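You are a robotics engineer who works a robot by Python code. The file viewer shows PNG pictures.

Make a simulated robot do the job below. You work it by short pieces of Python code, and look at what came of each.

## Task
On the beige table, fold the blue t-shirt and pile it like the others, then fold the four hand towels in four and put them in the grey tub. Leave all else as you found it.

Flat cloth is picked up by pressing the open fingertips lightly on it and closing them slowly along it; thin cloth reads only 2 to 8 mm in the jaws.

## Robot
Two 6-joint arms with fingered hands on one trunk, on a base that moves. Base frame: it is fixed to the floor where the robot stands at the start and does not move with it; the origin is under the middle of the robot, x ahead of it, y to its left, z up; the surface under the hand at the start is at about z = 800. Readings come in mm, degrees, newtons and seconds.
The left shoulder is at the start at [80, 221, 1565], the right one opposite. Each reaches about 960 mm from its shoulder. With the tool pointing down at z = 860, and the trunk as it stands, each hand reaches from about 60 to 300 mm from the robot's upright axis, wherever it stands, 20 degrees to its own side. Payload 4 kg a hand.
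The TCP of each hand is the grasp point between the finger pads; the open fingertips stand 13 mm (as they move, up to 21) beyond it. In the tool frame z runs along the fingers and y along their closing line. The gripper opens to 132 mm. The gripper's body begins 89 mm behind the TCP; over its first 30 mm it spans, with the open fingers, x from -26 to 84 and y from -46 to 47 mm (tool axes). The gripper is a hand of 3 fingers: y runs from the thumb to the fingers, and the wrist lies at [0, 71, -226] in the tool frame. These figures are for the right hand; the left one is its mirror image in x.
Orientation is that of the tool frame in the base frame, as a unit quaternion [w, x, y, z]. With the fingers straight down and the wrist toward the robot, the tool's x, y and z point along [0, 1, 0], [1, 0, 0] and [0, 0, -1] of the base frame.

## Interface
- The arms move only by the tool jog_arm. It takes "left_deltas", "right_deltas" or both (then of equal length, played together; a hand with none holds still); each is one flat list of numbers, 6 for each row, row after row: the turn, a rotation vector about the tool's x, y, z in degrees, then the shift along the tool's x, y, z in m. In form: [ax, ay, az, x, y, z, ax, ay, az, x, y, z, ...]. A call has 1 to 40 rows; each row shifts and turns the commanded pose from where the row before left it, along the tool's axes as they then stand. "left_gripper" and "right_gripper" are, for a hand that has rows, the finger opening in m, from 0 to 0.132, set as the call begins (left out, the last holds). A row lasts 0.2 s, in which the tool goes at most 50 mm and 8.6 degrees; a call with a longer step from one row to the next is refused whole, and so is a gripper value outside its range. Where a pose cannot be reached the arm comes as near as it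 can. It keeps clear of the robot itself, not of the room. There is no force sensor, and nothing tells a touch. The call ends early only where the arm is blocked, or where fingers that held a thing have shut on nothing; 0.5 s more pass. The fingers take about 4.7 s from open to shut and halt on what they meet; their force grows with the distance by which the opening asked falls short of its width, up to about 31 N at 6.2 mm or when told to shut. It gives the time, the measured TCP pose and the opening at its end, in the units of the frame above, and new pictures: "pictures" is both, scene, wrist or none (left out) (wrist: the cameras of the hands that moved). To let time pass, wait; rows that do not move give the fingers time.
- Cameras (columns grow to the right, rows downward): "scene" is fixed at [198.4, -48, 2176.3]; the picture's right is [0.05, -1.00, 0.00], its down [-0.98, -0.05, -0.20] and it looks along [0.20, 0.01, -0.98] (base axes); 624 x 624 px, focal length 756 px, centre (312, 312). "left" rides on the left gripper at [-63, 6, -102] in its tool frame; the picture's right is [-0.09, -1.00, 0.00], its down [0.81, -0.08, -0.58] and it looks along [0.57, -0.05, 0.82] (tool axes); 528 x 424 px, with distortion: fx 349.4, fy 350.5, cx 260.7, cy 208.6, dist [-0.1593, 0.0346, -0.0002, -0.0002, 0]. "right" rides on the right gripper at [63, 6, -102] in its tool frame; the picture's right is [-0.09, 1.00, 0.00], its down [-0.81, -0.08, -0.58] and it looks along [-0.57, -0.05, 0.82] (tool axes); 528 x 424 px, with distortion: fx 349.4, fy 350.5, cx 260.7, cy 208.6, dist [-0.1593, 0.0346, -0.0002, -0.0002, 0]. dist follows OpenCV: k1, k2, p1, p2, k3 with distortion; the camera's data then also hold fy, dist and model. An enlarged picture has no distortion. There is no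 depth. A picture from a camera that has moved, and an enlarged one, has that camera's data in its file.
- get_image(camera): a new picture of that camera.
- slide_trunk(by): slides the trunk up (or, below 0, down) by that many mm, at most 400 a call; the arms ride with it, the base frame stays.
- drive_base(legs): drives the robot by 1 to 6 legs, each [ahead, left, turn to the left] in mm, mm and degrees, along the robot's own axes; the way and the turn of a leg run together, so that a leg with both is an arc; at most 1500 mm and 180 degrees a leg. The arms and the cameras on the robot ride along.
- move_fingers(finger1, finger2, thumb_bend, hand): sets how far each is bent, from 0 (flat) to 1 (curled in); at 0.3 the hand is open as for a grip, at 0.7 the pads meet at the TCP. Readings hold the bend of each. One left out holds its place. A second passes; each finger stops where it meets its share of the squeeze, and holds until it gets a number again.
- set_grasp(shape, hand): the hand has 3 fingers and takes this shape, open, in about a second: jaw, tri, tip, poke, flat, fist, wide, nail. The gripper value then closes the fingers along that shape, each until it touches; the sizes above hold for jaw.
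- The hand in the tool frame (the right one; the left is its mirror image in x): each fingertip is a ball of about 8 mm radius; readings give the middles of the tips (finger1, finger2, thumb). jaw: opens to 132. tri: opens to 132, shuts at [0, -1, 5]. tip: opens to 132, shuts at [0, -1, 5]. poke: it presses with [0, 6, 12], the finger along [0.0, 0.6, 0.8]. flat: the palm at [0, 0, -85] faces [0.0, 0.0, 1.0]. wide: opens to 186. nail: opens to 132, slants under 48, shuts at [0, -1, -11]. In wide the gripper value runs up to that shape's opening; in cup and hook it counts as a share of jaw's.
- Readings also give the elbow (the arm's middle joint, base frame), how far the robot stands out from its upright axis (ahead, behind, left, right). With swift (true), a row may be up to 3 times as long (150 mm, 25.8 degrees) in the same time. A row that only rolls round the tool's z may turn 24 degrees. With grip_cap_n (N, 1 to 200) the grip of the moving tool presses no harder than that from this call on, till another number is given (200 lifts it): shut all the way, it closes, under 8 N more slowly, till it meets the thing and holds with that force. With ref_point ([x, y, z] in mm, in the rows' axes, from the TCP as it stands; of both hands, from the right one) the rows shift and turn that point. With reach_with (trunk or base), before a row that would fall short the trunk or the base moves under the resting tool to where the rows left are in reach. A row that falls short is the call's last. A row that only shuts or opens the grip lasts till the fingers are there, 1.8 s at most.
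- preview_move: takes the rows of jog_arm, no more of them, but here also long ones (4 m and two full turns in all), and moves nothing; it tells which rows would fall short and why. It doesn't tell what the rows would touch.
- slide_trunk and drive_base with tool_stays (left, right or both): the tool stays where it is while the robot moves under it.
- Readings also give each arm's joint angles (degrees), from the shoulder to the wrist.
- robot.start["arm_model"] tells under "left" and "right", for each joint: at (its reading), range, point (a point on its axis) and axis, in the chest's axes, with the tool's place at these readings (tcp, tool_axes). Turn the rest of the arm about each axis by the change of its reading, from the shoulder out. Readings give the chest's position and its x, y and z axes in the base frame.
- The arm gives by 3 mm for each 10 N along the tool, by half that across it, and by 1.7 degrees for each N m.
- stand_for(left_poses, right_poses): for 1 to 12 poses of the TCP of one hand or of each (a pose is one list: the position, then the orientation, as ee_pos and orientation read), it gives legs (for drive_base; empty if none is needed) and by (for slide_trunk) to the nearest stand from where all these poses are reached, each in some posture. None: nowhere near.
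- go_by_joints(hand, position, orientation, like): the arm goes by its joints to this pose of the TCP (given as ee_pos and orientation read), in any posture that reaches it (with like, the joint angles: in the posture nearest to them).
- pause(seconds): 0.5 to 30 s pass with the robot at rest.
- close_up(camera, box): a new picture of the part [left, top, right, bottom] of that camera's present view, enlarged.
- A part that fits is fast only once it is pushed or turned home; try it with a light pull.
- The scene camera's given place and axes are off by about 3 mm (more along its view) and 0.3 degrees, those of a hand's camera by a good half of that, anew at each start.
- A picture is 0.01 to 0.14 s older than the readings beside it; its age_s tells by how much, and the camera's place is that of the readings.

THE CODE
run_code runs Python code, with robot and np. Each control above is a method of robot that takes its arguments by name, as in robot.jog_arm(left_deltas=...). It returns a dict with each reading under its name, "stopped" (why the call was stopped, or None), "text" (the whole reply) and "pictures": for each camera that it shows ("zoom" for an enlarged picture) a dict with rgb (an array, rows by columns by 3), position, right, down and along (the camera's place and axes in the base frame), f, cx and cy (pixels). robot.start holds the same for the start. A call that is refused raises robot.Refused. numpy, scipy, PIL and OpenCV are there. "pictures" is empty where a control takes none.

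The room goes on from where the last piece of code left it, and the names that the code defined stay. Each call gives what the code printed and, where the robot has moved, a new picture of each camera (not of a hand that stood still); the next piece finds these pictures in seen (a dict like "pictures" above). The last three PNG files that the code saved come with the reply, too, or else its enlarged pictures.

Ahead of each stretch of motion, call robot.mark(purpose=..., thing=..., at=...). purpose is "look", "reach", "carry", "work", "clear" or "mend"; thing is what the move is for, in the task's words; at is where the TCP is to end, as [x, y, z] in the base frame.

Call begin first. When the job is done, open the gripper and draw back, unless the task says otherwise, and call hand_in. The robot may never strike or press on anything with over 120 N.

Request:
begin()

```text
The code runs in /workdir/runs/start0.
t: 0.0
left_ee_pos: [569.0, 399.5, 915.3]
left_orientation: [0.001, 0.707, 0.707, -0.001]
left_width: 131.8
left_shape: jaw
left_bend: [0.3, 0.3, 0.3]
left_fingertips: [[-12.8, 74.6, 4.1], [11.5, 73.5, 5.3], [-0.3, -74.6, 4.3]]
left_joint angles: [17.8, 45.8, 0.0, 17.5, -11.5, -101.5, -16.2]
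left_elbow: [361.0, 311.0, 1331.0]
right_ee_pos: [566.4, -210.2, 917.3]
right_orientation: [-0.001, 0.707, 0.707, -0.001]
right_width: 131.8
right_shape: jaw
right_bend: [0.3, 0.3, 0.3]
right_fingertips: [[12.1, 73.9, 5.2], [-11.3, 73.8, 4.1], [0.0, -74.5, 4.5]]
right_joint angles: [-1.0, 32.3, 0.0, 43.1, 0.8, -115.2, 1.1]
right_elbow: [312.0, -217.0, 1268.0]
trunk travel left (down, up): [-818.0, 22.0]
robot x, y, heading: [1.6, 0.3, -0.1]
stands out: [700.0, 290.0, 450.0, 290.0]
chest position: [5.4, 0.9, 1565.0]
chest axes: [[1.0, 0.0, -0.0034], [0.0, 1.0, -0.0005], [0.0034, 0.0005, 1.0]]
at 0 s; pictures: scene, right, left
```

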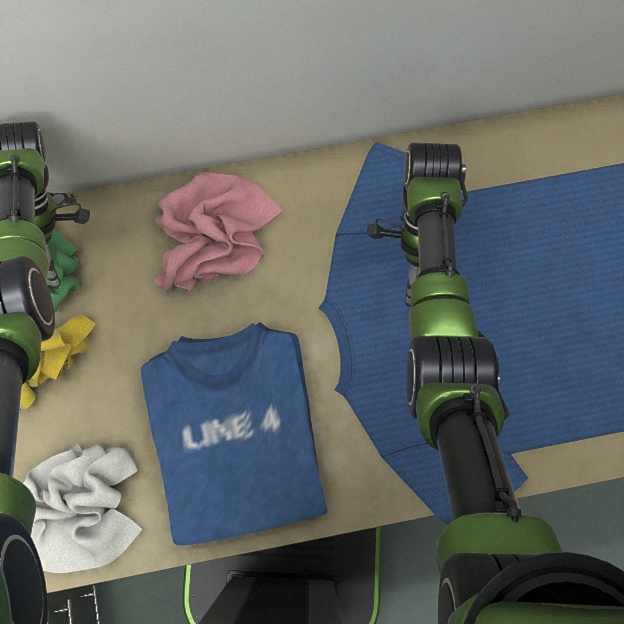

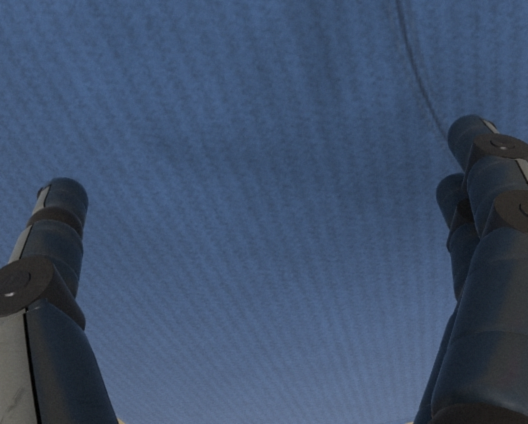

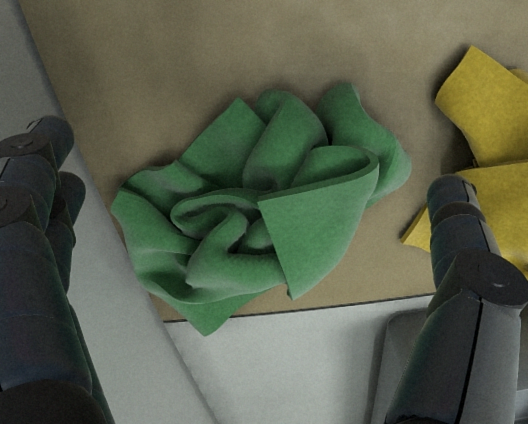

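```python
import json
s=robot.start
for k,v in s.items():
    if k!='pictures': print(k, ':', v)
for c,p in s['pictures'].items():
    print(c,{k:(v if k!='rgb' else v.shape) for k,v in p.items()})
print([m for m in dir(robot) if not m.startswith('_')])
```

```text
stopped : None
text : t: 0.0
left_ee_pos: [569.0, 399.5, 915.3]
left_orientation: [0.001, 0.707, 0.707, -0.001]
left_width: 131.8
left_shape: jaw
left_bend: [0.3, 0.3, 0.3]
left_fingertips: [[-12.8, 74.6, 4.1], [11.5, 73.5, 5.3], [-0.3, -74.6, 4.3]]
left_joint angles: [17.8, 45.8, 0.0, 17.5, -11.5, -101.5, -16.2]
left_elbow: [361.0, 311.0, 1331.0]
right_ee_pos: [566.4, -210.2, 917.3]
right_orientation: [-0.001, 0.707, 0.707, -0.001]
right_width: 131.8
right_shape: jaw
right_bend: [0.3, 0.3, 0.3]
right_fingertips: [[12.1, 73.9, 5.2], [-11.3, 73.8, 4.1], [0.0, -74.5, 4.5]]
right_joint angles: [-1.0, 32.3, 0.0, 43.1, 0.8, -115.2, 1.1]
right_elbow: [312.0, -217.0, 1268.0]
trunk travel left (down, up): [-818.0, 22.0]
robot x, y, heading: [1.6, 0.3, -0.1]
stands out: [700.0, 290.0, 450.0, 290.0]
chest position: [5.4, 0.9, 1565.0]
chest axes: [[1.0, 0.0, -0.0034], [0.0, 1.0, -0.0005], [0.0034, 0.0005, 1.0]]
t : 0.0
left_ee_pos : [569.0, 399.5, 915.3]
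left_orientation : [0.001, 0.707, 0.707, -0.001]
left_width : 131.8
left_shape : jaw
left_bend : [0.3, 0.3, 0.3]
left_fingertips : [[-12.8, 74.6, 4.1], [11.5, 73.5, 5.3], [-0.3, -74.6, 4.3]]
left_joint angles : [17.8, 45.8, 0.0, 17.5, -11.5, -101.5, -16.2]
left_elbow : [361.0, 311.0, 1331.0]
right_ee_pos : [566.4, -210.2, 917.3]
right_orientation : [-0.001, 0.707, 0.707, -0.001]
right_width : 131.8
right_shape : jaw
right_bend : [0.3, 0.3, 0.3]
right_fingertips : [[12.1, 73.9, 5.2], [-11.3, 73.8, 4.1], [0.0, -74.5, 4.5]]
right_joint angles : [-1.0, 32.3, 0.0, 43.1, 0.8, -115.2, 1.1]
right_elbow : [312.0, -217.0, 1268.0]
trunk travel left (down, up) : [-818.0, 22.0]
robot x, y, heading : [1.6, 0.3, -0.1]
stands out : [700.0, 290.0, 450.0, 290.0]
chest position : [5.4, 0.9, 1565.0]
chest axes : [[1.0, 0.0, -0.0034], [0.0, 1.0, -0.0005], [0.0034, 0.0005, 1.0]]
arm_model : {'left': {'at': [17.78, 45.8, 0.0, 17.5, -11.49, -101.54, -16.16], 'range': [[-107.0, 107.0], [-66.0, 124.0], [0.0, 0.0], [2.0, 147.0], [-164.0, 164.0], [-115.0, 115.0], [-172.0, 172.0]], 'point': [[74.3, 219.9, 104.1], [74.6, 220.0, 0.5], [151.7, 244.6, -77.6], [356.6, 310.3, -232.7], [433.8, 335.0, -315.5], [632.0, 398.4, -419.2], [587.4, 398.4, -473.1]], 'axis': [[-0.0034, -0.0005, 1.0], [0.3053, -0.9523, 0.0005], [0.0, 0.0, 0.0], [0.3053, -0.9523, 0.0005], [-0.8523, -0.273, 0.4461], [0.2146, -0.9604, -0.1777], [0.6379, 0.0001, 0.7701]], 'slides': [False, False, False, False, False, False, False], 'tcp': [562.7, 398.5, -645.3], 'tool_axes': [[-0.0003, 1.0, 0.0001], [1.0, 0.0003, 0.0064], [0.0064, 0.0001, -1.0]]}, 'right': {'at': [-1.04, 32.27, 0.0, 43.07, 0.77, -115.19, 1.14], 'range': [[-107.0, 107.0], [-66.0, 124.0], [0.0, 0.0], [2.0, 147.0], [-164.0, 164.0], [-115.0, 115.0], [-172.0, 172.0]], 'point':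 [[74.3, -221.7, 103.9], [74.6, -221.7, 0.3], [135.0, -220.5, -94.6], [307.9, -217.3, -295.7], [404.4, -215.5, -359.8], [629.5, -211.4, -417.9], [584.8, -211.3, -471.8]], 'axis': [[0.0034, 0.0005, -1.0], [0.0182, -0.9998, -0.0005], [0.0, 0.0, 0.0], [0.0182, -0.9998, -0.0005], [0.9681, 0.0177, -0.2498], [0.0148, -0.9998, -0.0135], [-0.6384, 0.0009, -0.7697]], 'slides': [False, False, False, False, False, False, False], 'tcp': [560.1, -211.2, -644.0], 'tool_axes': [[0.0005, 1.0, 0.0008], [1.0, -0.0005, 0.0058], [0.0058, 0.0008, -1.0]]}}
scene {'position': array([ 198.4,  -48. , 2176.3]), 'right': array([ 0.0469, -0.9989,  0.    ]), 'down': array([-0.979 , -0.046 , -0.1986]), 'along': array([ 0.1984,  0.0093, -0.9801]), 'f': 756.0, 'cx': 312.0, 'cy': 312.0, 'age_s': 0.04, 'rgb': (624, 624, 3)}
right {'position': array([ 572.8, -148. , 1019.4]), 'right': array([ 9.958e-01, -9.240e-02, -8.000e-04]), 'down': array([-0.0751, -0.8144,  0.5755]), 'along': array([-0.0538, -0.5729, -0.8178]), 'f': 349.4, 'cx': 260.7, 'cy': 208.6, 'fy': 350.5, 'dist': array([-0.1593,  0.0346, -0.0002, -0.0002,  0.    ]), 'model': 'radial', 'age_s': 0.048, 'rgb': (424, 528, 3)}
left {'position': array([ 575.3,  337.2, 1018.6]), 'right': array([-9.956e-01, -9.390e-02,  4.000e-04]), 'down': array([-0.0767,  0.8151,  0.5742]), 'along': array([-0.0543,  0.5717, -0.8187]), 'f': 349.4, 'cx': 260.7, 'cy': 208.6, 'fy': 350.5, 'dist': array([-0.1593,  0.0346, -0.0002, -0.0002,  0.    ]), 'model': 'radial', 'age_s': 0.05, 'rgb': (424, 528, 3)}
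['Refused', 'start']
at 0 s; pictures: none, as the robot has not moved
```

```python
import cv2
from PIL import Image
from scipy.spatial.transform import Rotation as R
def px2w(p,u,v,z=800.):
    if 'dist' in p and p.get('dist') is not None:
        K=np.array([[p['f'],0,p['cx']],[0,p.get('fy',p['f']),p['cy']],[0,0,1]])
        x,y=cv2.undistortPoints(np.array([[[u,v]]],dtype=np.float64),K,np.array(p['dist']))[0,0]
    else:
        x=(u-p['cx'])/p['f']; y=(v-p['cy'])/p.get('fy',p['f'])
    d=np.array(p['along'])+x*np.array(p['right'])+y*np.array(p['down'])
    o=np.array(p['position']); t=(z-o[2])/d[2]
    return o+t*d
def w2px(p,P):
    P=np.asarray(P,float); d=P-np.array(p['position'])
    Z=d@np.array(p['along']); x=d@np.array(p['right'])/Z; y=d@np.array(p['down'])/Z
    if 'dist' in p and p.get('dist') is not None:
        k1,k2,p1,p2,k3=p['dist']; r2=x*x+y*y; f=1+k1*r2+k2*r2*r2+k3*r2**3
        x,y=x*f+2*p1*x*y+p2*(r2+2*x*x), y*f+p1*(r2+2*y*y)+2*p2*x*y
    return np.stack([p['cx']+p['f']*x,p['cy']+p.get('fy',p['f'])*y],-1)
def save(a,n): Image.fromarray(np.asarray(a).astype(np.uint8)).save(n)
S0=robot.start['pictures']['scene']
for n,(u,v) in dict(pileBL=(174,545),pileBR=(327,513),pileTL=(141,366),pileTR=(298,334),tblnearL=(48,592),tblnearR=(620,470),tblfarL=(80,190),tblfarR=(622,96),neck1=(319,307),neck2=(337,390),sl1=(376,143),sl2=(447,522),sl3=(527,481),arm1=(512,455),arm2=(470,192),e1=(623,164),e2=(623,432)).items():
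    print(n,px2w(S0,u,v).round())
r=robot.close_up(camera='scene',box=[120,300,350,560]); save(r['pictures']['zoom']['rgb'],'a.png')
print({k:(v if k!='rgb' else v.shape) for k,v in r['pictures']['zoom'].items()})
r=robot.close_up(camera='scene',box=[300,90,624,540]); save(r['pictures']['zoom']['rgb'],'b.png')
r=robot.close_up(camera='scene',box=[0,300,324,624]); save(r['pictures']['zoom']['rgb'],'c.png')
```

```text
pileBL [ 51. 187. 800.]
pileBR [117. -78. 800.]
pileTL [362. 273. 800.]
pileTR [434. -11. 800.]
tblnearL [-37. 398. 800.]
tblnearR [ 216. -597.  800.]
tblfarL [695. 421. 800.]
tblfarR [ 940. -625.  800.]
neck1 [487. -48. 800.]
neck2 [334. -87. 800.]
sl1 [ 818. -144.  800.]
sl2 [ 112. -290.  800.]
sl3 [ 189. -431.  800.]
arm1 [ 233. -405.  800.]
arm2 [ 726. -327.  800.]
e1 [ 797. -622.  800.]
e2 [ 283. -604.  800.]
{'position': array([ 198.4,  -48. , 2176.3]), 'right': array([ 0.0469, -0.9989,  0.    ]), 'down': array([-0.979 , -0.046 , -0.1986]), 'along': array([ 0.1984,  0.0093, -0.9801]), 'f': 1814.4, 'cx': 496.8, 'cy': 28.8, 'age_s': 0.04, 'rgb': (624, 624, 3)}
at 0 s; pictures: a.png, b.png, c.png
```

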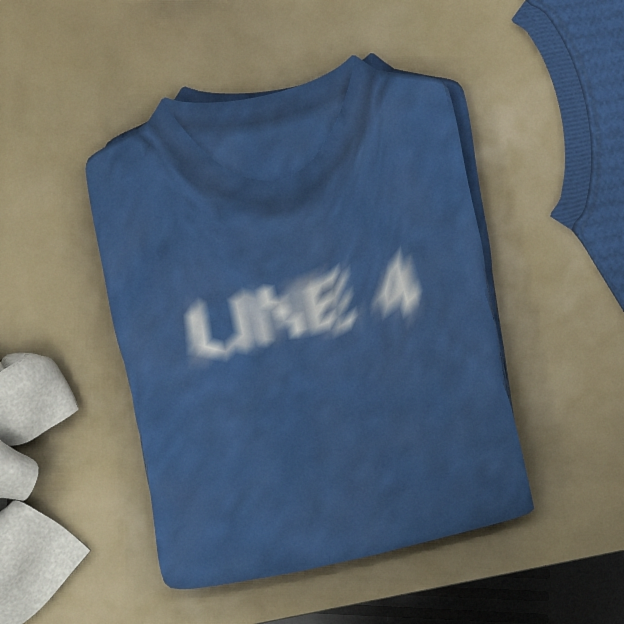

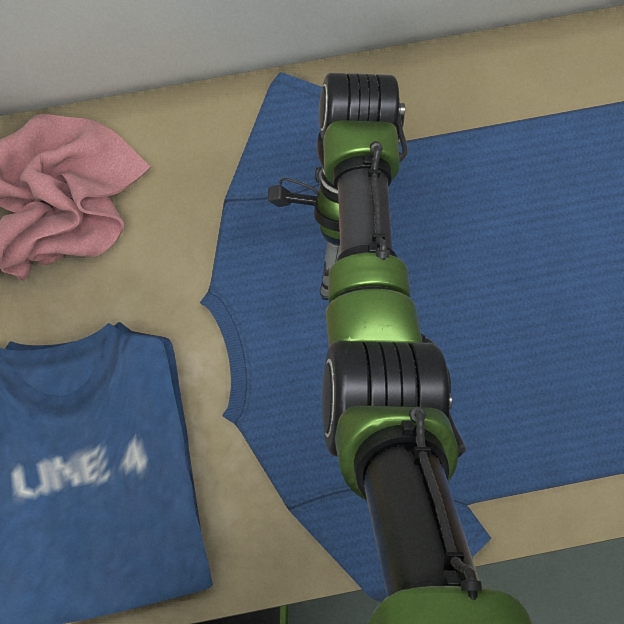

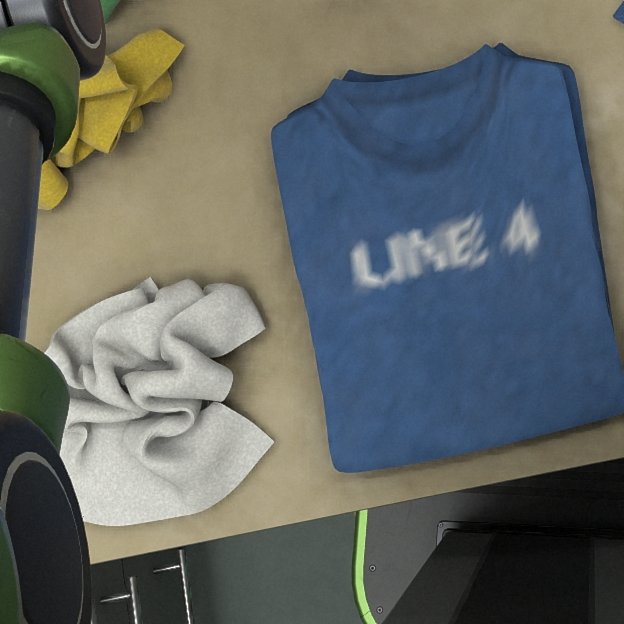

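```python
import time, os
print(os.cpu_count())
r=robot.close_up(camera='left',box=[100,60,528,424]); save(r['pictures']['zoom']['rgb'],'a.png')
r=robot.close_up(camera='scene',box=[0,100,312,412]); save(r['pictures']['zoom']['rgb'],'b.png')
r=robot.close_up(camera='scene',box=[0,480,420,624]); save(r['pictures']['zoom']['rgb'],'c.png')
L0=robot.start['pictures']['left']
for n,(u,v) in dict(corner=(164,322),e=(433,294),far=(20,0),tub=(388,322),yel=(472,45)).items():
    print(n,px2w(L0,u,v).round())
print(px2w(S0,95,322))
```

```text
2
corner [646. 640. 800.]
e [383. 576. 800.]
far [717. 353. 800.]
tub [415. 621. 800.]
yel [442. 354. 800.]
[439.26791281 365.72292147 800.        ]
at 0 s; pictures: a.png, b.png, c.png
```

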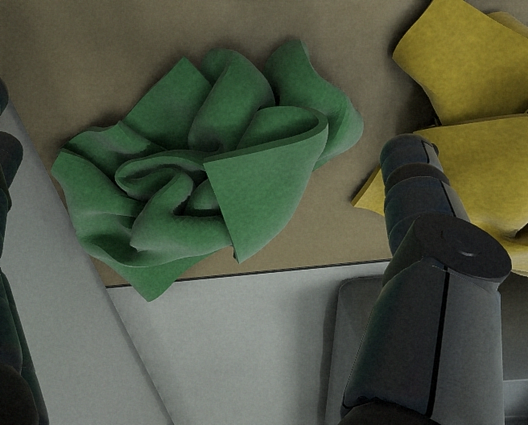

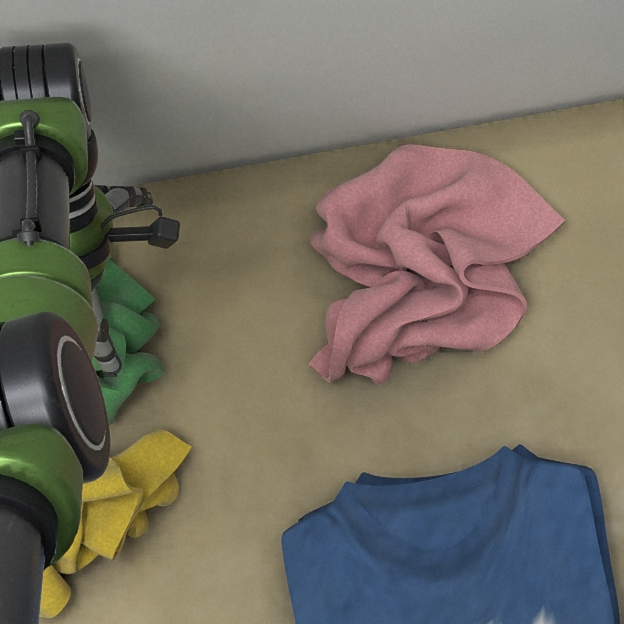

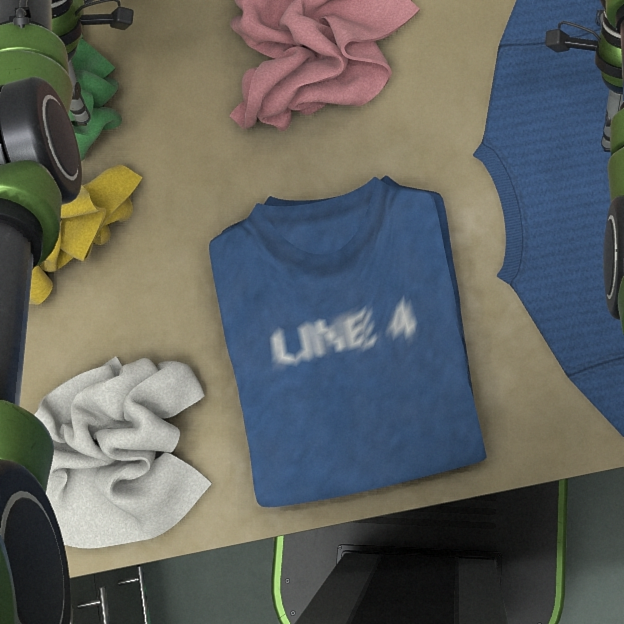

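```python
from scipy.optimize import least_squares
AM=robot.start['arm_model']
JI=[0,1,3,4,5,6]
def rodr(a,t):
    a=np.asarray(a,float); K=np.array([[0,-a[2],a[1]],[a[2],0,-a[0]],[-a[1],a[0],0]])
    return np.eye(3)+np.sin(t)*K+(1-np.cos(t))*K@K
def fk(h,q,pts=False):
    m=AM[h]; Rm=np.eye(3); t=np.zeros(3); P=[]
    for i,j in enumerate(JI):
        p=np.array(m['point'][j]); a=np.array(m['axis'][j]); a=a/np.linalg.norm(a)
        P.append(Rm@p+t)
        Rj=rodr(a,np.radians(q[i]-m['at'][j])); tj=p-Rj@p
        t=Rm@tj+t; Rm=Rm@Rj
    pos=Rm@np.array(m['tcp'])+t; Rt=Rm@np.array(m['tool_axes']).T
    return (pos,Rt,P) if pts else (pos,Rt)
def lims(h): return np.array([AM[h]['range'][j] for j in JI])
def ik(h,pos,Rt,q0):
    L=lims(h)
    def res(q):
        p,Rr=fk(h,q); return np.r_[p-pos, 300*R.from_matrix(Rr@Rt.T).as_rotvec()]
    s=least_squares(res,np.clip(q0,L[:,0]+.01,L[:,1]-.01),bounds=(L[:,0],L[:,1]),max_nfev=40)
    return s.x,np.linalg.norm(s.fun)
RD=np.array([[0,1,0],[1,0,0],[0,0,-1]],float).T
def Rz(d): return R.from_euler('z',d,degrees=True).as_matrix()
def Ry(d): return R.from_euler('y',d,degrees=True).as_matrix()
def Rx(d): return R.from_euler('x',d,degrees=True).as_matrix()
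q0R=np.array([AM['right']['at'][j] for j in JI]); q0L=np.array([AM['left']['at'][j] for j in JI])
t0=time.time()
for dz in (0,-150):
  print('trunk',dz)
  for x in (120,250,400,550,700):
    q=q0R.copy(); out=[]
    for yaw in (0,30,60,90,120,150,180):
        q,e=ik('right',np.array([x,-260,815-1565-dz]),Rz(yaw)@RD,q)
        out.append(f"{yaw}:{e:.0f}{q.round().astype(int).tolist()}")
    print(x,' '.join(out))
print(time.time()-t0)
```

```text
trunk 0
120 0:0[19, -32, 96, -12, -102, -17] 30:0[2, -34, 96, -20, -97, -28] 60:0[-16, -37, 97, -26, -91, -37] 90:0[-36, -40, 98, -31, -85, -43] 120:0[-70, -44, 99, -29, -84, -39] 150:0[-11, -49, 99, -56, -30, -94] 180:0[-55, -52, 98, -60, -37, -79]
250 0:0[9, -15, 85, -6, -110, -9] 30:0[1, -17, 86, -20, -105, -30] 60:0[-6, -20, 89, -31, -94, -49] 90:0[-10, -25, 92, -40, -79, -67] 120:0[-9, -30, 94, -45, -58, -88] 150:0[2, -33, 96, -36, -31, -126] 180:30[1, -34, 96, -10, -22, -172]
400 0:0[6, 8, 60, -4, -109, -5] 30:0[0, 6, 63, -20, -104, -29] 60:0[-4, 2, 68, -32, -94, -52] 90:0[-6, -3, 74, -41, -79, -73] 120:0[-4, -9, 80, -43, -59, -97] 150:0[1, -13, 83, -31, -38, -132] 180:32[1, -14, 84, -9, -29, -172]
550 0:31[4, 40, 12, -3, -89, -3] 30:24[0, 39, 12, -19, -85, -23] 60:10[-2, 38, 12, -34, -76, -42] 90:8[-4, 41, 2, -49, -59, -54] 120:30[-3, 39, 2, -61, -42, -69] 150:47[0, 38, 2, -71, -21, -87] 180:52[6, 38, 2, -129, 5, -55]
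700 0:124[3, 45, 12, -2, -85, -2] 30:118[1, 45, 12, -19, -81, -23] 60:103[-1, 44, 12, -34, -72, -43] 90:83[-2, 43, 12, -46, -58, -61] 120:62[-2, 41, 12, -55, -41, -79] 150:46[1, 40, 12, -54, -22, -105] 180:41[4, 40, 12, -164, 10, -19]
trunk -150
120 0:24[26, -44, 126, -17, -115, -30] 30:6[4, -44, 127, -23, -115, -38] 60:0[-16, -47, 128, -28, -110, -47] 90:0[-36, -52, 129, -32, -102, -54] 120:0[-69, -57, 130, -30, -100, -49] 150:0[-11, -63, 130, -39, -41, -115] 180:6[-55, -66, 129, -45, -48, -98]
250 0:70[12, -29, 116, -8, -115, -15] 30:43[6, -28, 117, -24, -115, -43] 60:0[-6, -26, 119, -35, -115, -62] 90:0[-10, -32, 122, -40, -97, -82] 120:0[-9, -38, 125, -39, -75, -104] 150:0[2, -42, 127, -23, -50, -142] 180:35[-2, -44, 127, -9, -43, -172]
400 0:91[7, -5, 92, -5, -115, -8] 30:63[3, -4, 95, -24, -115, -41] 60:5[-3, -4, 100, -36, -115, -67] 90:0[-6, -9, 105, -40, -99, -90] 120:0[-4, -14, 110, -36, -79, -114] 150:0[1, -18, 113, -21, -61, -146] 180:41[-1, -20, 114, -9, -54, -172]
550 0:39[4, 39, 34, -3, -115, -4] 30:27[1, 29, 53, -22, -115, -35] 60:0[-3, 21, 69, -35, -110, -64] 90:0[-4, 15, 78, -40, -95, -89] 120:0[-3, 9, 86, -36, -77, -114] 150:0[0, 5, 91, -21, -61, -146] 180:43[0, 3, 92, -8, -55, -172]
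700 0:56[3, 55, 12, -2, -101, -3] 30:49[0, 55, 12, -19, -97, -27] 60:31[-2, 54, 12, -33, -87, -50] 90:7[-3, 53, 12, -42, -72, -71] 120:16[-2, 57, 2, -48, -51, -89] 150:36[0, 56, 2, -39, -32, -121] 180:49[2, 56, 2, -9, -21, -172]
1.0807223320007324
at 0 s; pictures: none, as the robot has not moved
```

```python
img=robot.get_image(camera='scene')['pictures']['scene']
g=img['rgb'].astype(float)
pts=[]
for u in list(range(55,430,10))+list(range(535,620,10)):
    v0=int(592+(u-48)*(470-592)/(620-48))
    col=(g[v0-8:v0+9,u-1:u+2,0]).mean(1); d=-np.diff(col); k=d.argmax()
    if d[k]>15 and 0<k<len(d)-1:
        w=np.clip(d[k-1:k+2],0,None); pts.append(px2w(img,u,v0-8+0.5+(w*np.arange(k-1,k+2)).sum()/w.sum()))
pts=np.array(pts); a,b=np.polyfit(pts[:,1],pts[:,0],1); print('near',np.degrees(np.arctan(-a)),b,np.std(pts[:,0]-a*pts[:,1]-b))
pts=[]
for u in list(range(100,360,10))+list(range(480,620,10)):
    v0=int(190+(u-80)*(96-190)/(622-80))
    col=(g[v0-8:v0+9,u-2:u+3,2]-g[v0-8:v0+9,u-2:u+3,0]).mean(1); d=-np.diff(col); k=d.argmax()
    if 0<k<len(d)-1:
        w=np.clip(d[k-1:k+2],0,None); pts.append(px2w(img,u,v0-8+0.5+(w*np.arange(k-1,k+2)).sum()/w.sum()))
pts=np.array(pts); a,b=np.polyfit(pts[:,1],pts[:,0],1); print('far',np.degrees(np.arctan(-a)),b,np.std(pts[:,0]-a*pts[:,1]-b))
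def ray(p,u,v):
    o=np.array(p['position']); d=px2w(p,u,v,0)-o; return o,d/np.linalg.norm(d)
def tri(*obs):
    A=np.zeros((3,3)); b=np.zeros(3); rs=[ray(*o) for o in obs]
    for o,d in rs:
        M=np.eye(3)-np.outer(d,d); A+=M; b+=M@o
    P=np.linalg.solve(A,b); return P,[round(float(np.linalg.norm(np.cross(P-o,d))),1) for o,d in rs]
print(tri((S0,95.3,322.5),(L0,472,45)))
r=robot.close_up(camera='right',box=[300,0,528,183]); save(r['pictures']['zoom']['rgb'],'a.png')
r=robot.close_up(camera='scene',box=[305,270,445,410]); save(r['pictures']['zoom']['rgb'],'b.png')
r=robot.close_up(camera='scene',box=[420,420,560,560]); save(r['pictures']['zoom']['rgb'],'c.png')
```

```text
near 13.606972486083388 58.40149625859965 0.27174557516735326
far 13.442153143769586 795.8178193917797 0.4779607543357978
(array([439.56066097, 359.62504943, 799.99623867]), [5.4, 5.4])
at 0 s; pictures: a.png, b.png, c.png
```

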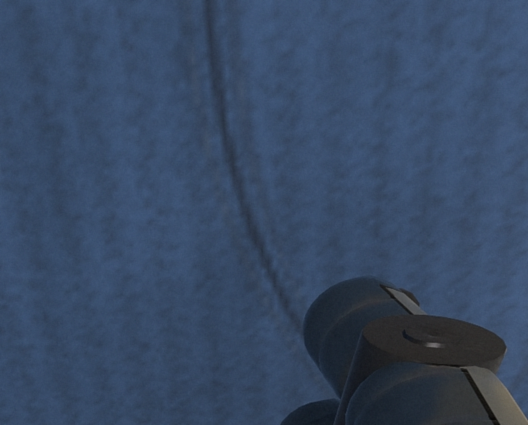

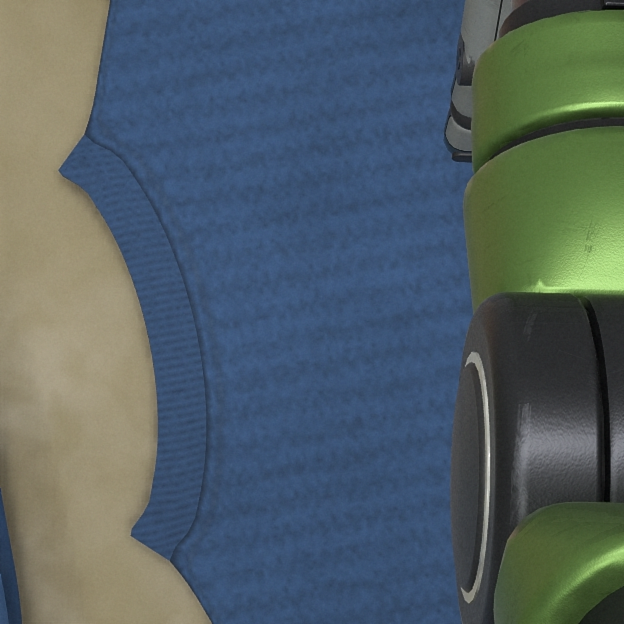

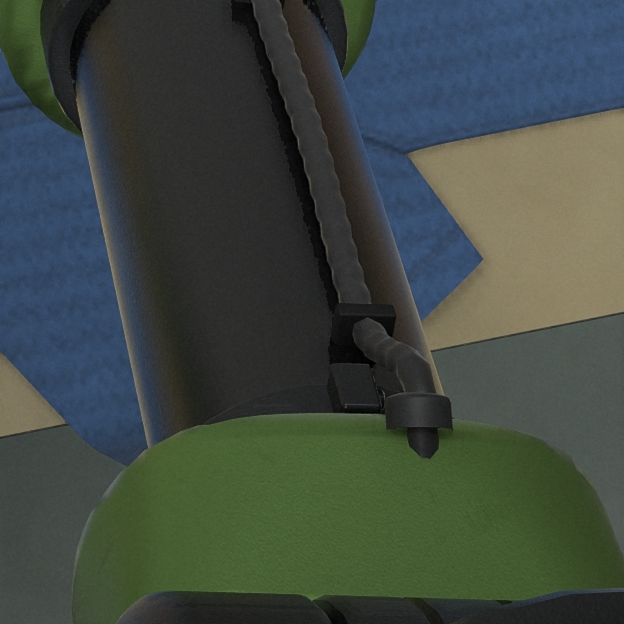

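```python
TH=13.55
RT=Rz(TH)
def T2B(P): return np.asarray(P,float)@RT.T
def B2T(P): return np.asarray(P,float)@RT
def p2t(p,u,v,z=800.): return B2T(px2w(p,u,v,z))
def show(r):
    print('t',r['t'],'stopped',r['stopped'])
    for h in ('left','right'):
        print(h,B2T(r[h+'_ee_pos']).round(1),'w',r[h+'_width'],'q',r[h+'_joint angles'])
    x,y,hd=r['robot x, y, heading']; print('base',B2T([x,y,0])[:2].round(1),hd,'chest z',r['chest position'][2])
robot.mark(purpose='reach',thing='blue t-shirt',at=T2B([566,-730,917]).tolist())
r=robot.drive_base(legs=[[0,0,13.65],[0,-520,0]])
ST=r; show(r); print(r['text'])
p=r['pictures']['scene']; print({k:v for k,v in p.items() if k!='rgb'})
```

```text
t 4.1 stopped None
left [ 569.8 -117.6  914.7] w 131.8 q [17.8, 46.4, 0.0, 16.2, -11.5, -101.0, -16.0]
right [ 566.3 -726.8  917.6] w 131.8 q [-1.1, 32.4, 0.0, 42.8, 0.8, -115.1, 1.2]
base [   1.4 -519. ] 13.3 chest z 1565.0
t: 4.1
left_ee_pos: [581.5, 19.2, 914.7]
left_orientation: [0.001, 0.619, 0.785, -0.002]
left_width: 131.8
left_shape: jaw
left_bend: [0.3, 0.3, 0.3]
left_fingertips: [[-12.8, 74.6, 4.1], [11.5, 73.5, 5.3], [-0.3, -74.6, 4.3]]
left_joint angles: [17.8, 46.4, 0.0, 16.2, -11.5, -101.0, -16.0]
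left_elbow: [402.0, -115.0, 1334.0]
right_ee_pos: [720.8, -573.9, 917.6]
right_orientation: [0.0, 0.62, 0.785, -0.001]
right_width: 131.8
right_shape: jaw
right_bend: [0.3, 0.3, 0.3]
right_fingertips: [[12.1, 73.9, 5.2], [-11.3, 73.8, 4.1], [0.0, -74.5, 4.5]]
right_joint angles: [-1.1, 32.4, 0.0, 42.8, 0.8, -115.1, 1.2]
right_elbow: [476.0, -641.0, 1269.0]
trunk travel left (down, up): [-818.0, 22.0]
robot x, y, heading: [123.0, -504.2, 13.3]
stands out: [700.0, 290.0, 450.0, 290.0]
chest position: [125.7, -498.3, 1565.0]
chest axes: [[0.9726, 0.2324, -0.0034], [-0.2324, 0.9726, -0.0024], [0.0028, 0.0031, 1.0]]
{'position': array([ 198.4,  -48. , 2176.3]), 'right': array([ 0.0469, -0.9989,  0.    ]), 'down': array([-0.979 , -0.046 , -0.1986]), 'along': array([ 0.1984,  0.0093, -0.9801]), 'f': 756.0, 'cx': 312.0, 'cy': 312.0, 'age_s': 0.035}
at 4 s; pictures: scene, right, left
```

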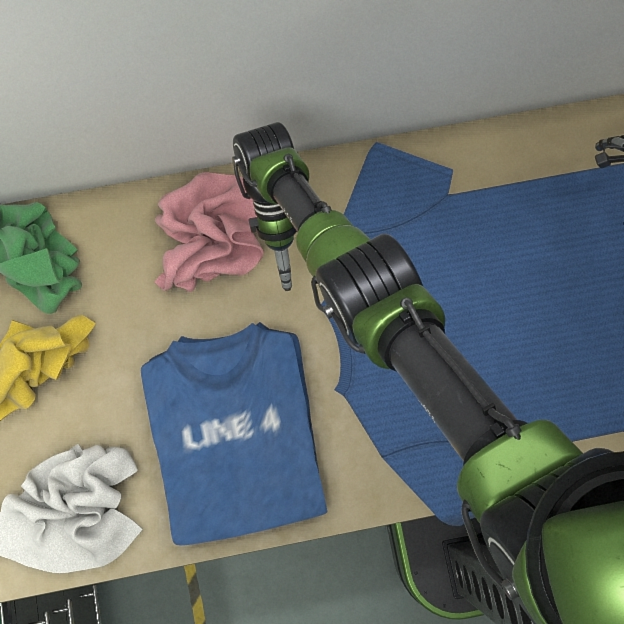

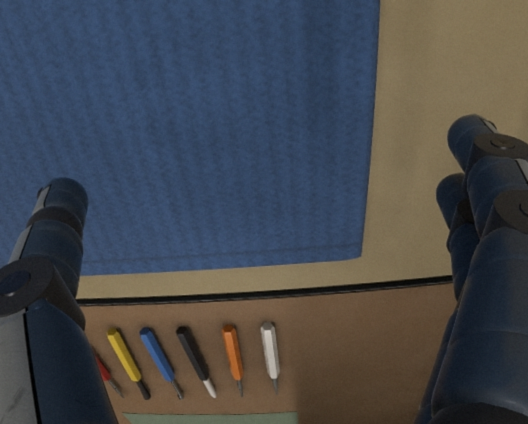

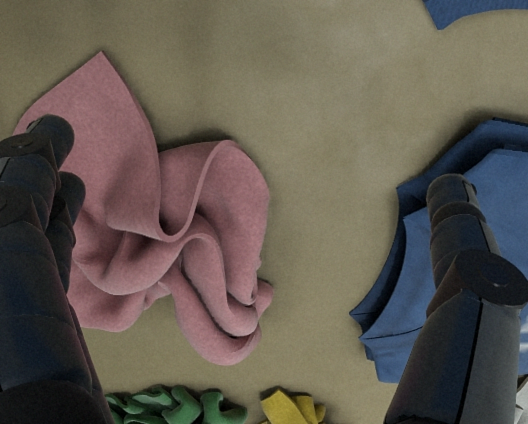

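```python
def ortho(p,Xr,Yr,z=800.,s=1.0,grid=50,name=None,marks=()):
    # top view in table frame: up = +X, left = +Y ; s px per mm
    W=int((Yr[1]-Yr[0])*s); H=int((Xr[1]-Xr[0])*s)
    Y=Yr[1]-(np.arange(W)+.5)/s; X=Xr[1]-(np.arange(H)+.5)/s
    XX,YY=np.meshgrid(X,Y,indexing='ij')
    P=T2B(np.stack([XX,YY,np.full_like(XX,z)],-1))
    ps=p if isinstance(p,list) else [p]
    out=np.zeros((H,W,3),np.uint8)
    for pp in ps:
        d=P-np.array(pp['position']); Z=d@np.array(pp['along'])
        rr=np.hypot(d@np.array(pp['right']),d@np.array(pp['down']))/np.maximum(Z,1e-6)
        uv=w2px(pp,P).astype(np.float32)
        h,w=pp['rgb'].shape[:2]
        ok=(Z>1)&(rr<1.3)&(uv[...,0]>=0)&(uv[...,0]<=w-1)&(uv[...,1]>=0)&(uv[...,1]<=h-1)
        im=cv2.remap(np.ascontiguousarray(pp['rgb']),uv[...,0],uv[...,1],cv2.INTER_CUBIC)
        out[ok]=im[ok]
    if grid:
        ov=out.copy()
        for x in range(int(np.ceil(Xr[0]/grid))*grid,int(Xr[1])+1,grid):
            v=int((Xr[1]-x)*s); cv2.line(ov,(0,v),(W,v),(255,255,255),1)
        for y in range(int(np.ceil(Yr[0]/grid))*grid,int(Yr[1])+1,grid):
            u=int((Yr[1]-y)*s); cv2.line(ov,(u,0),(u,H),(255,255,255),1)
        out=cv2.addWeighted(out,.8,ov,.2,0)
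        for x in range(int(np.ceil(Xr[0]/grid))*grid,int(Xr[1])+1,grid):
            cv2.putText(out,str(x),(2,int((Xr[1]-x)*s)-2),0,.38,(255,255,0),1,cv2.LINE_AA)
        for y in range(int(np.ceil(Yr[0]/grid))*grid,int(Yr[1])+1,grid):
            cv2.putText(out,str(y),(int((Yr[1]-y)*s)+2,11),0,.38,(255,255,0),1,cv2.LINE_AA)
    for m in marks:
        cv2.drawMarker(out,(int((Yr[1]-m[1])*s),int((Xr[1]-m[0])*s)),(255,0,0),cv2.MARKER_CROSS,10,1)
    if name: save(out,name)
    return out
S1=seen['scene']; R1=seen['right']; L1=seen['left']
ortho([R1,S1],(-50,820),(-1100,200),s=0.9,name='a.png')
ortho([S1,R1],(300,820),(-1100,-500),s=1.4,name='b.png')
for n,(u,v) in dict(hemfar=(362,257),hem2=(84,275),side=(380,2),tblend=(450,277),tblend2=(80,299)).items(): print(n,p2t(R1,u,v).round())
for n,(u,v) in dict(neck1=(319,307),neck2=(336.5,390),slfar=(376,143),slfar2=(453,170),armfar=(449,195),e1=(623,165),slnear2=(528,478),armnear=(512,454.5),e2=(623,433),shfar=(336,235),shnear=(383,457)).items(): print(n,p2t(S1,u,v).round())
print(p2t(L1,439,29), tri((S1,319,307),(L1,439,29)), tri((S1,283,210),(L1,102,51)))
```

```text
hemfar [ 640. -878.  800.]
hem2 [ 385. -879.  800.]
side [ 639. -681.  800.]
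tblend [ 730. -915.  800.]
tblend2 [ 365. -913.  800.]
neck1 [ 462. -160.  800.]
neck2 [ 305. -162.  800.]
slfar [ 762. -331.  800.]
slfar2 [ 679. -466.  800.]
armfar [ 631. -447.  800.]
e1 [ 627. -791.  800.]
slnear2 [  87. -466.  800.]
armnear [ 133. -448.  800.]
e2 [ 132. -653.  800.]
shfar [ 593. -219.  800.]
shnear [ 172. -221.  800.]
[ 467.14176378 -168.21103513  800.        ] (array([489.15914734, -51.0556805 , 791.78526946]), [3.6, 3.6]) (array([684.5357708 ,  30.56075344, 779.98025807]), [4.5, 4.5])
at 4 s; pictures: a.png, b.png
```

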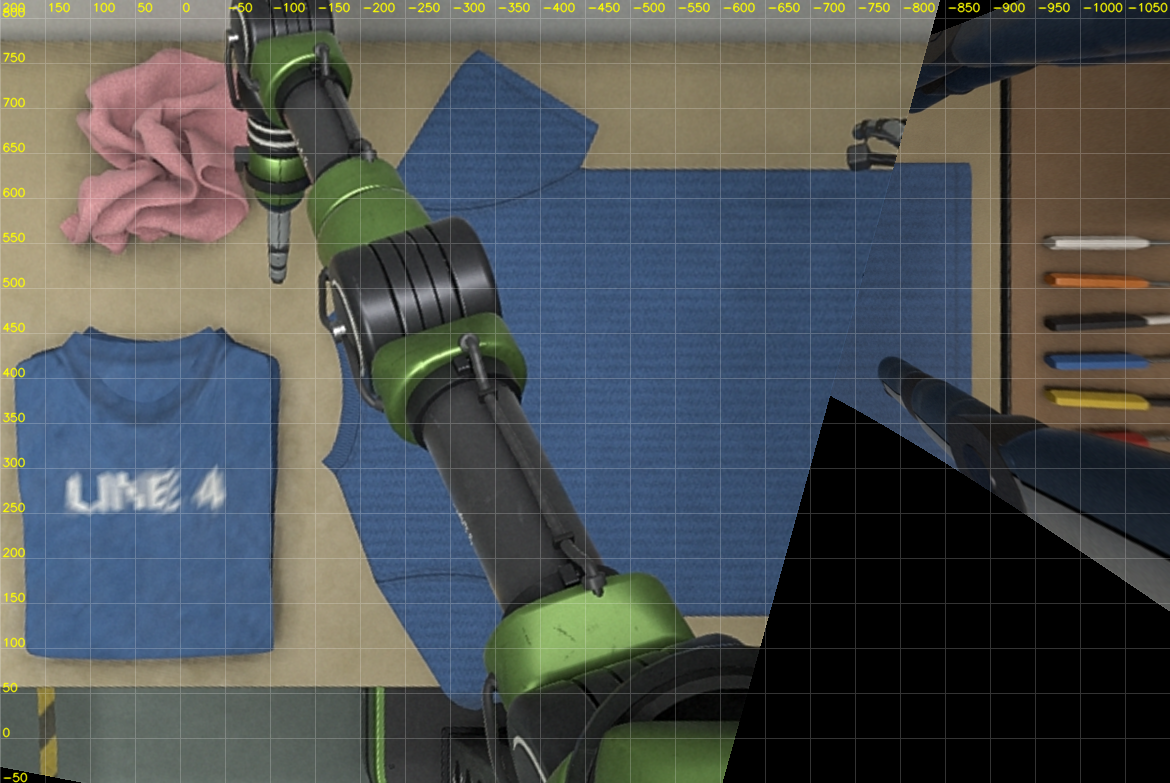

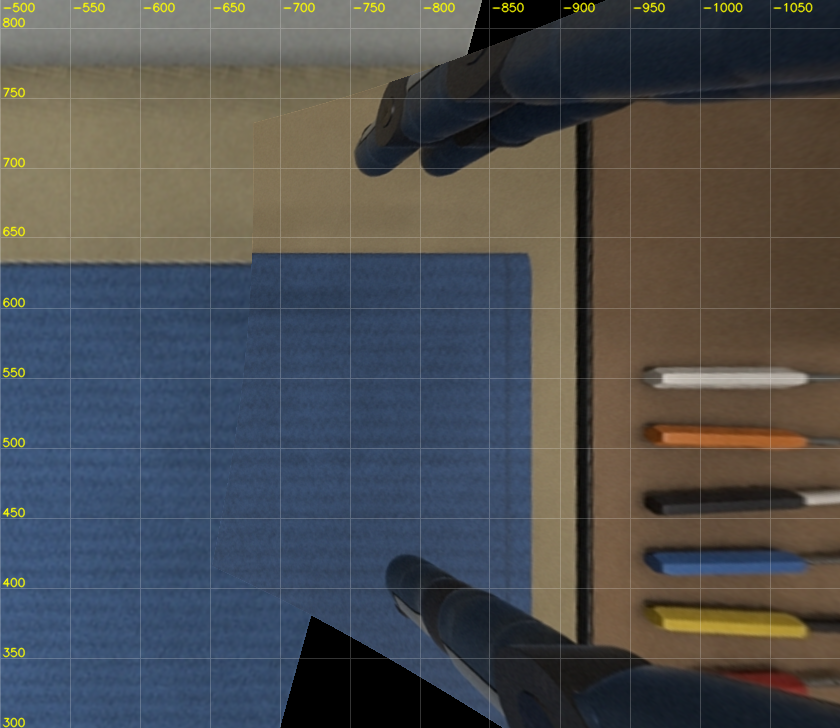

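```python
zl=robot.close_up(camera='left',box=[300,0,528,424])['pictures']['zoom']; save(cv2.resize(zl['rgb'],None,fx=2,fy=2,interpolation=cv2.INTER_CUBIC),'a.png')
zs=robot.close_up(camera='scene',box=[130,160,350,380])['pictures']['zoom']; save(cv2.resize(zs['rgb'],None,fx=1.5,fy=1.5,interpolation=cv2.INTER_CUBIC),'b.png')
zs2=robot.close_up(camera='scene',box=[0,190,260,450])['pictures']['zoom']; save(cv2.resize(zs2['rgb'],None,fx=1.5,fy=1.5,interpolation=cv2.INTER_CUBIC),'c.png')
```

```text
at 4 s; pictures: a.png, b.png, c.png
```

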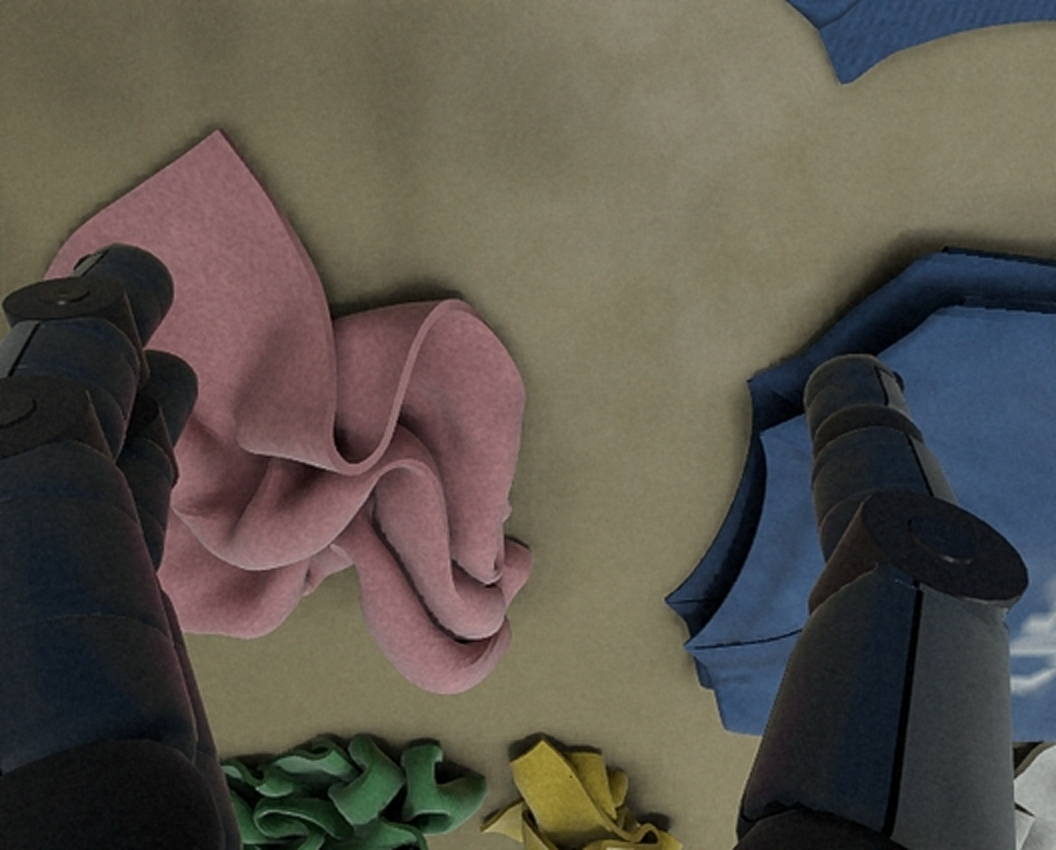

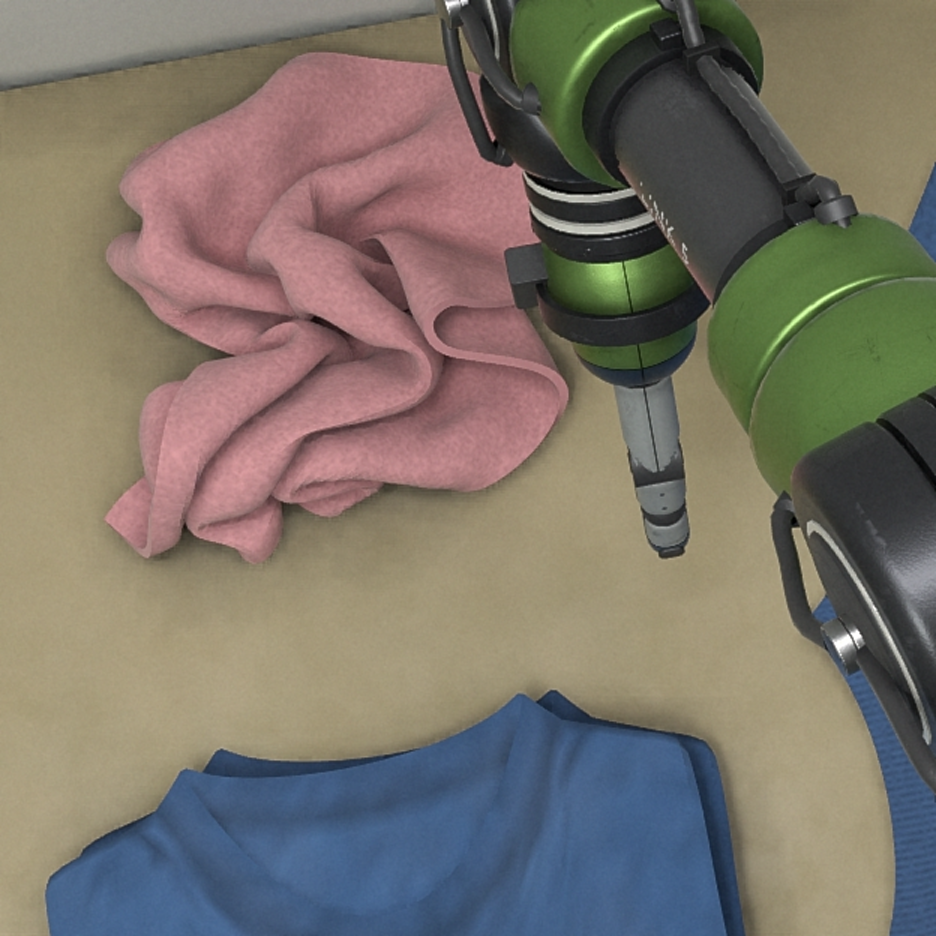

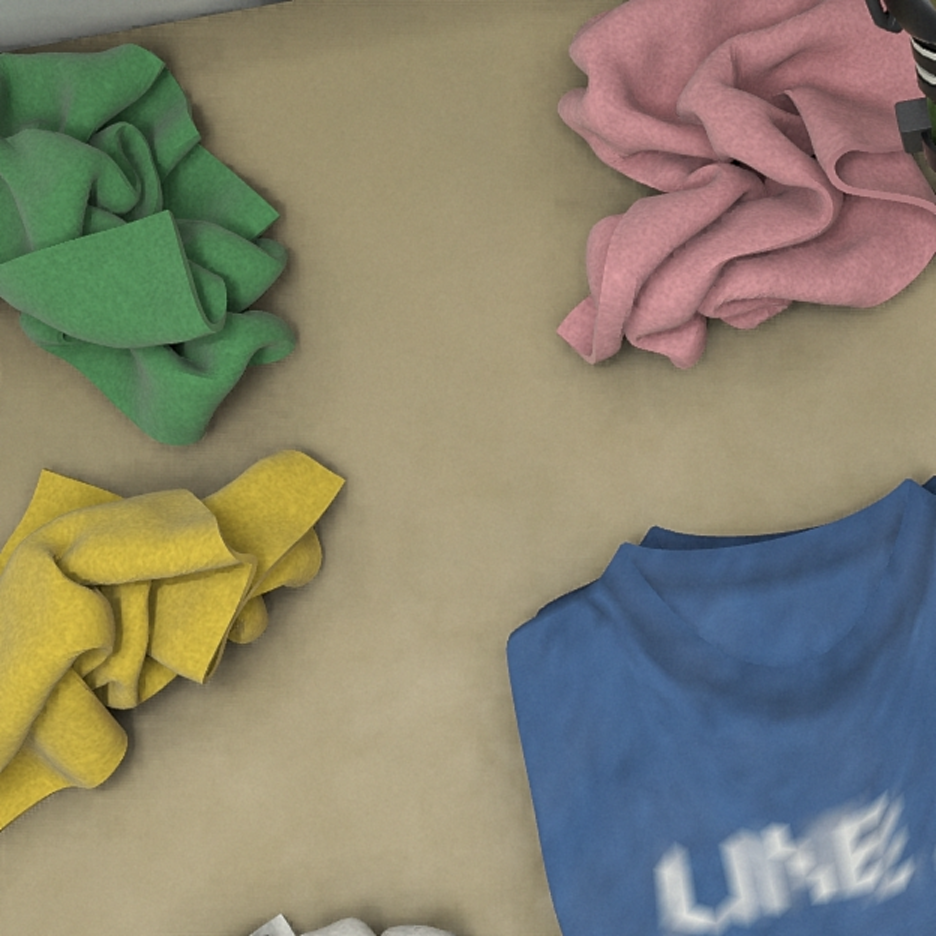

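```python
def T(o): P,e=o; return B2T(P).round(1),e
print('top collar R',T(tri((zl,762/2,431/2),(zs,521/1.5,694/1.5))))
print('low collar R',T(tri((zl,750/2,380/2),(zs,554/1.5,690/1.5))))
print('top collar L',T(tri((zl,684/2,648/2),(zs,183/1.5,770/1.5))))
print('low collar L',T(tri((zl,666/2,599/2),(zs,218/1.5,749/1.5))))
print('neck',T(tri((zl,843/2,84/2),(S1,319,307))))
print('pink',T(tri((zl,219/2,129/2),(S0,283.5,210))))
print('green corner top',T(tri((L0,258,196),(zs2,167/1.5,211/1.5))))
print('green corner',T(tri((L0,239,97),(zs2,279/1.5,215/1.5))))
print('yellow corner',T(tri((L0,472,45),(zs2,345/1.5,480/1.5))))
print('yellow corner2',T(tri((L0,401,241),(zs2,43/1.5,469/1.5))))
print('yellow corner LL',T(tri((L0,472,45),(zl,542/2,739/2))))
print('yellow corner2 LL',T(tri((L0,401,241),(zl,482/2,831/2))))
# thumb tip of left hand in scene
def toolpose(r,h):
    q=r[h+'_orientation']; return np.array(r[h+'_ee_pos'],float),R.from_quat([q[1],q[2],q[3],q[0]]).as_matrix()
p,Rt=toolpose(ST,'left'); tip=p+Rt@np.array(ST['left_fingertips'][2]); print(w2px(zs,tip)*1.5, B2T(tip))
```

```text
top collar R (array([452.9, -35.1, 808.5]), [1.6, 1.6])
low collar R (array([456. , -48.8, 788.7]), [1.6, 1.6])
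top collar L (array([447.9, 114.3, 813.5]), [0.3, 0.3])
low collar L (array([457.7, 100.7, 791.2]), [0.6, 0.6])
neck (array([ 463.6, -164. ,  791.9]), [3.3, 3.3])
pink (array([ 671. , -131.5,  784.1]), [4.5, 4.5])
green corner top (array([658. , 313.8, 831.6]), [1.1, 1.1])
green corner (array([664.7, 269.2, 774.8]), [4.0, 4.0])
yellow corner (array([510.4, 246.8, 797.8]), [5.1, 5.1])
yellow corner2 (array([545.4, 404.2, 792.2]), [2.3, 2.3])
yellow corner LL (array([514.6, 240.2, 804.5]), [0.4, 0.4])
yellow corner2 LL (array([548. , 390.4, 805.7]), [1.9, 1.9])
[688.20125151 510.85344389] [ 495.20451688 -117.81001328  910.54323323]
at 4 s; pictures: none, as the robot has not moved
```

```python
zr=robot.close_up(camera='scene',box=[520,100,624,204])['pictures']['zoom']; im=zr['rgb'].copy()
p,Rt=toolpose(ST,'right')
for t in ST['right_fingertips']:
    uv=w2px(zr,p+Rt@np.array(t)); print(uv); cv2.circle(im,tuple(int(x) for x in uv),int(8*zr['f']/1380),(255,0,0),1)
save(im,'a.png')
zt=robot.close_up(camera='scene',box=[236,226,340,330])['pictures']['zoom']; im=zt['rgb'].copy()
p,Rt=toolpose(ST,'left')
for t in ST['left_fingertips']:
    uv=w2px(zt,p+Rt@np.array(t)); print(uv); cv2.circle(im,tuple(int(x) for x in uv),int(8*zr['f']/1320),(255,0,0),1)
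save(im,'b.png')
im=R1['rgb'].copy(); p,Rt=toolpose(ST,'right')
for t in ST['right_fingertips']:
    P=p+Rt@np.array(t); uv=w2px(R1,P); cv2.circle(im,tuple(int(x) for x in uv),int(8*350/((P-R1['position'])@R1['along'])),(255,0,0),1)
im2=L1['rgb'].copy(); p,Rt=toolpose(ST,'left')
for t in ST['left_fingertips']:
    P=p+Rt@np.array(t); uv=w2px(L1,P); cv2.circle(im2,tuple(int(x) for x in uv),int(8*350/((P-L1['position'])@L1['along'])),(255,0,0),1)
save(np.hstack([im2,im]),'c.png')
```

```text
[511.29407104 247.85961014]
[588.87187043 232.92584465]
[685.85561505 707.15214808]
[ 283.91005641 -168.11255576]
[ 203.38678466 -148.36168148]
[334.57652597 324.48862622]
at 4 s; pictures: a.png, b.png, c.png
```

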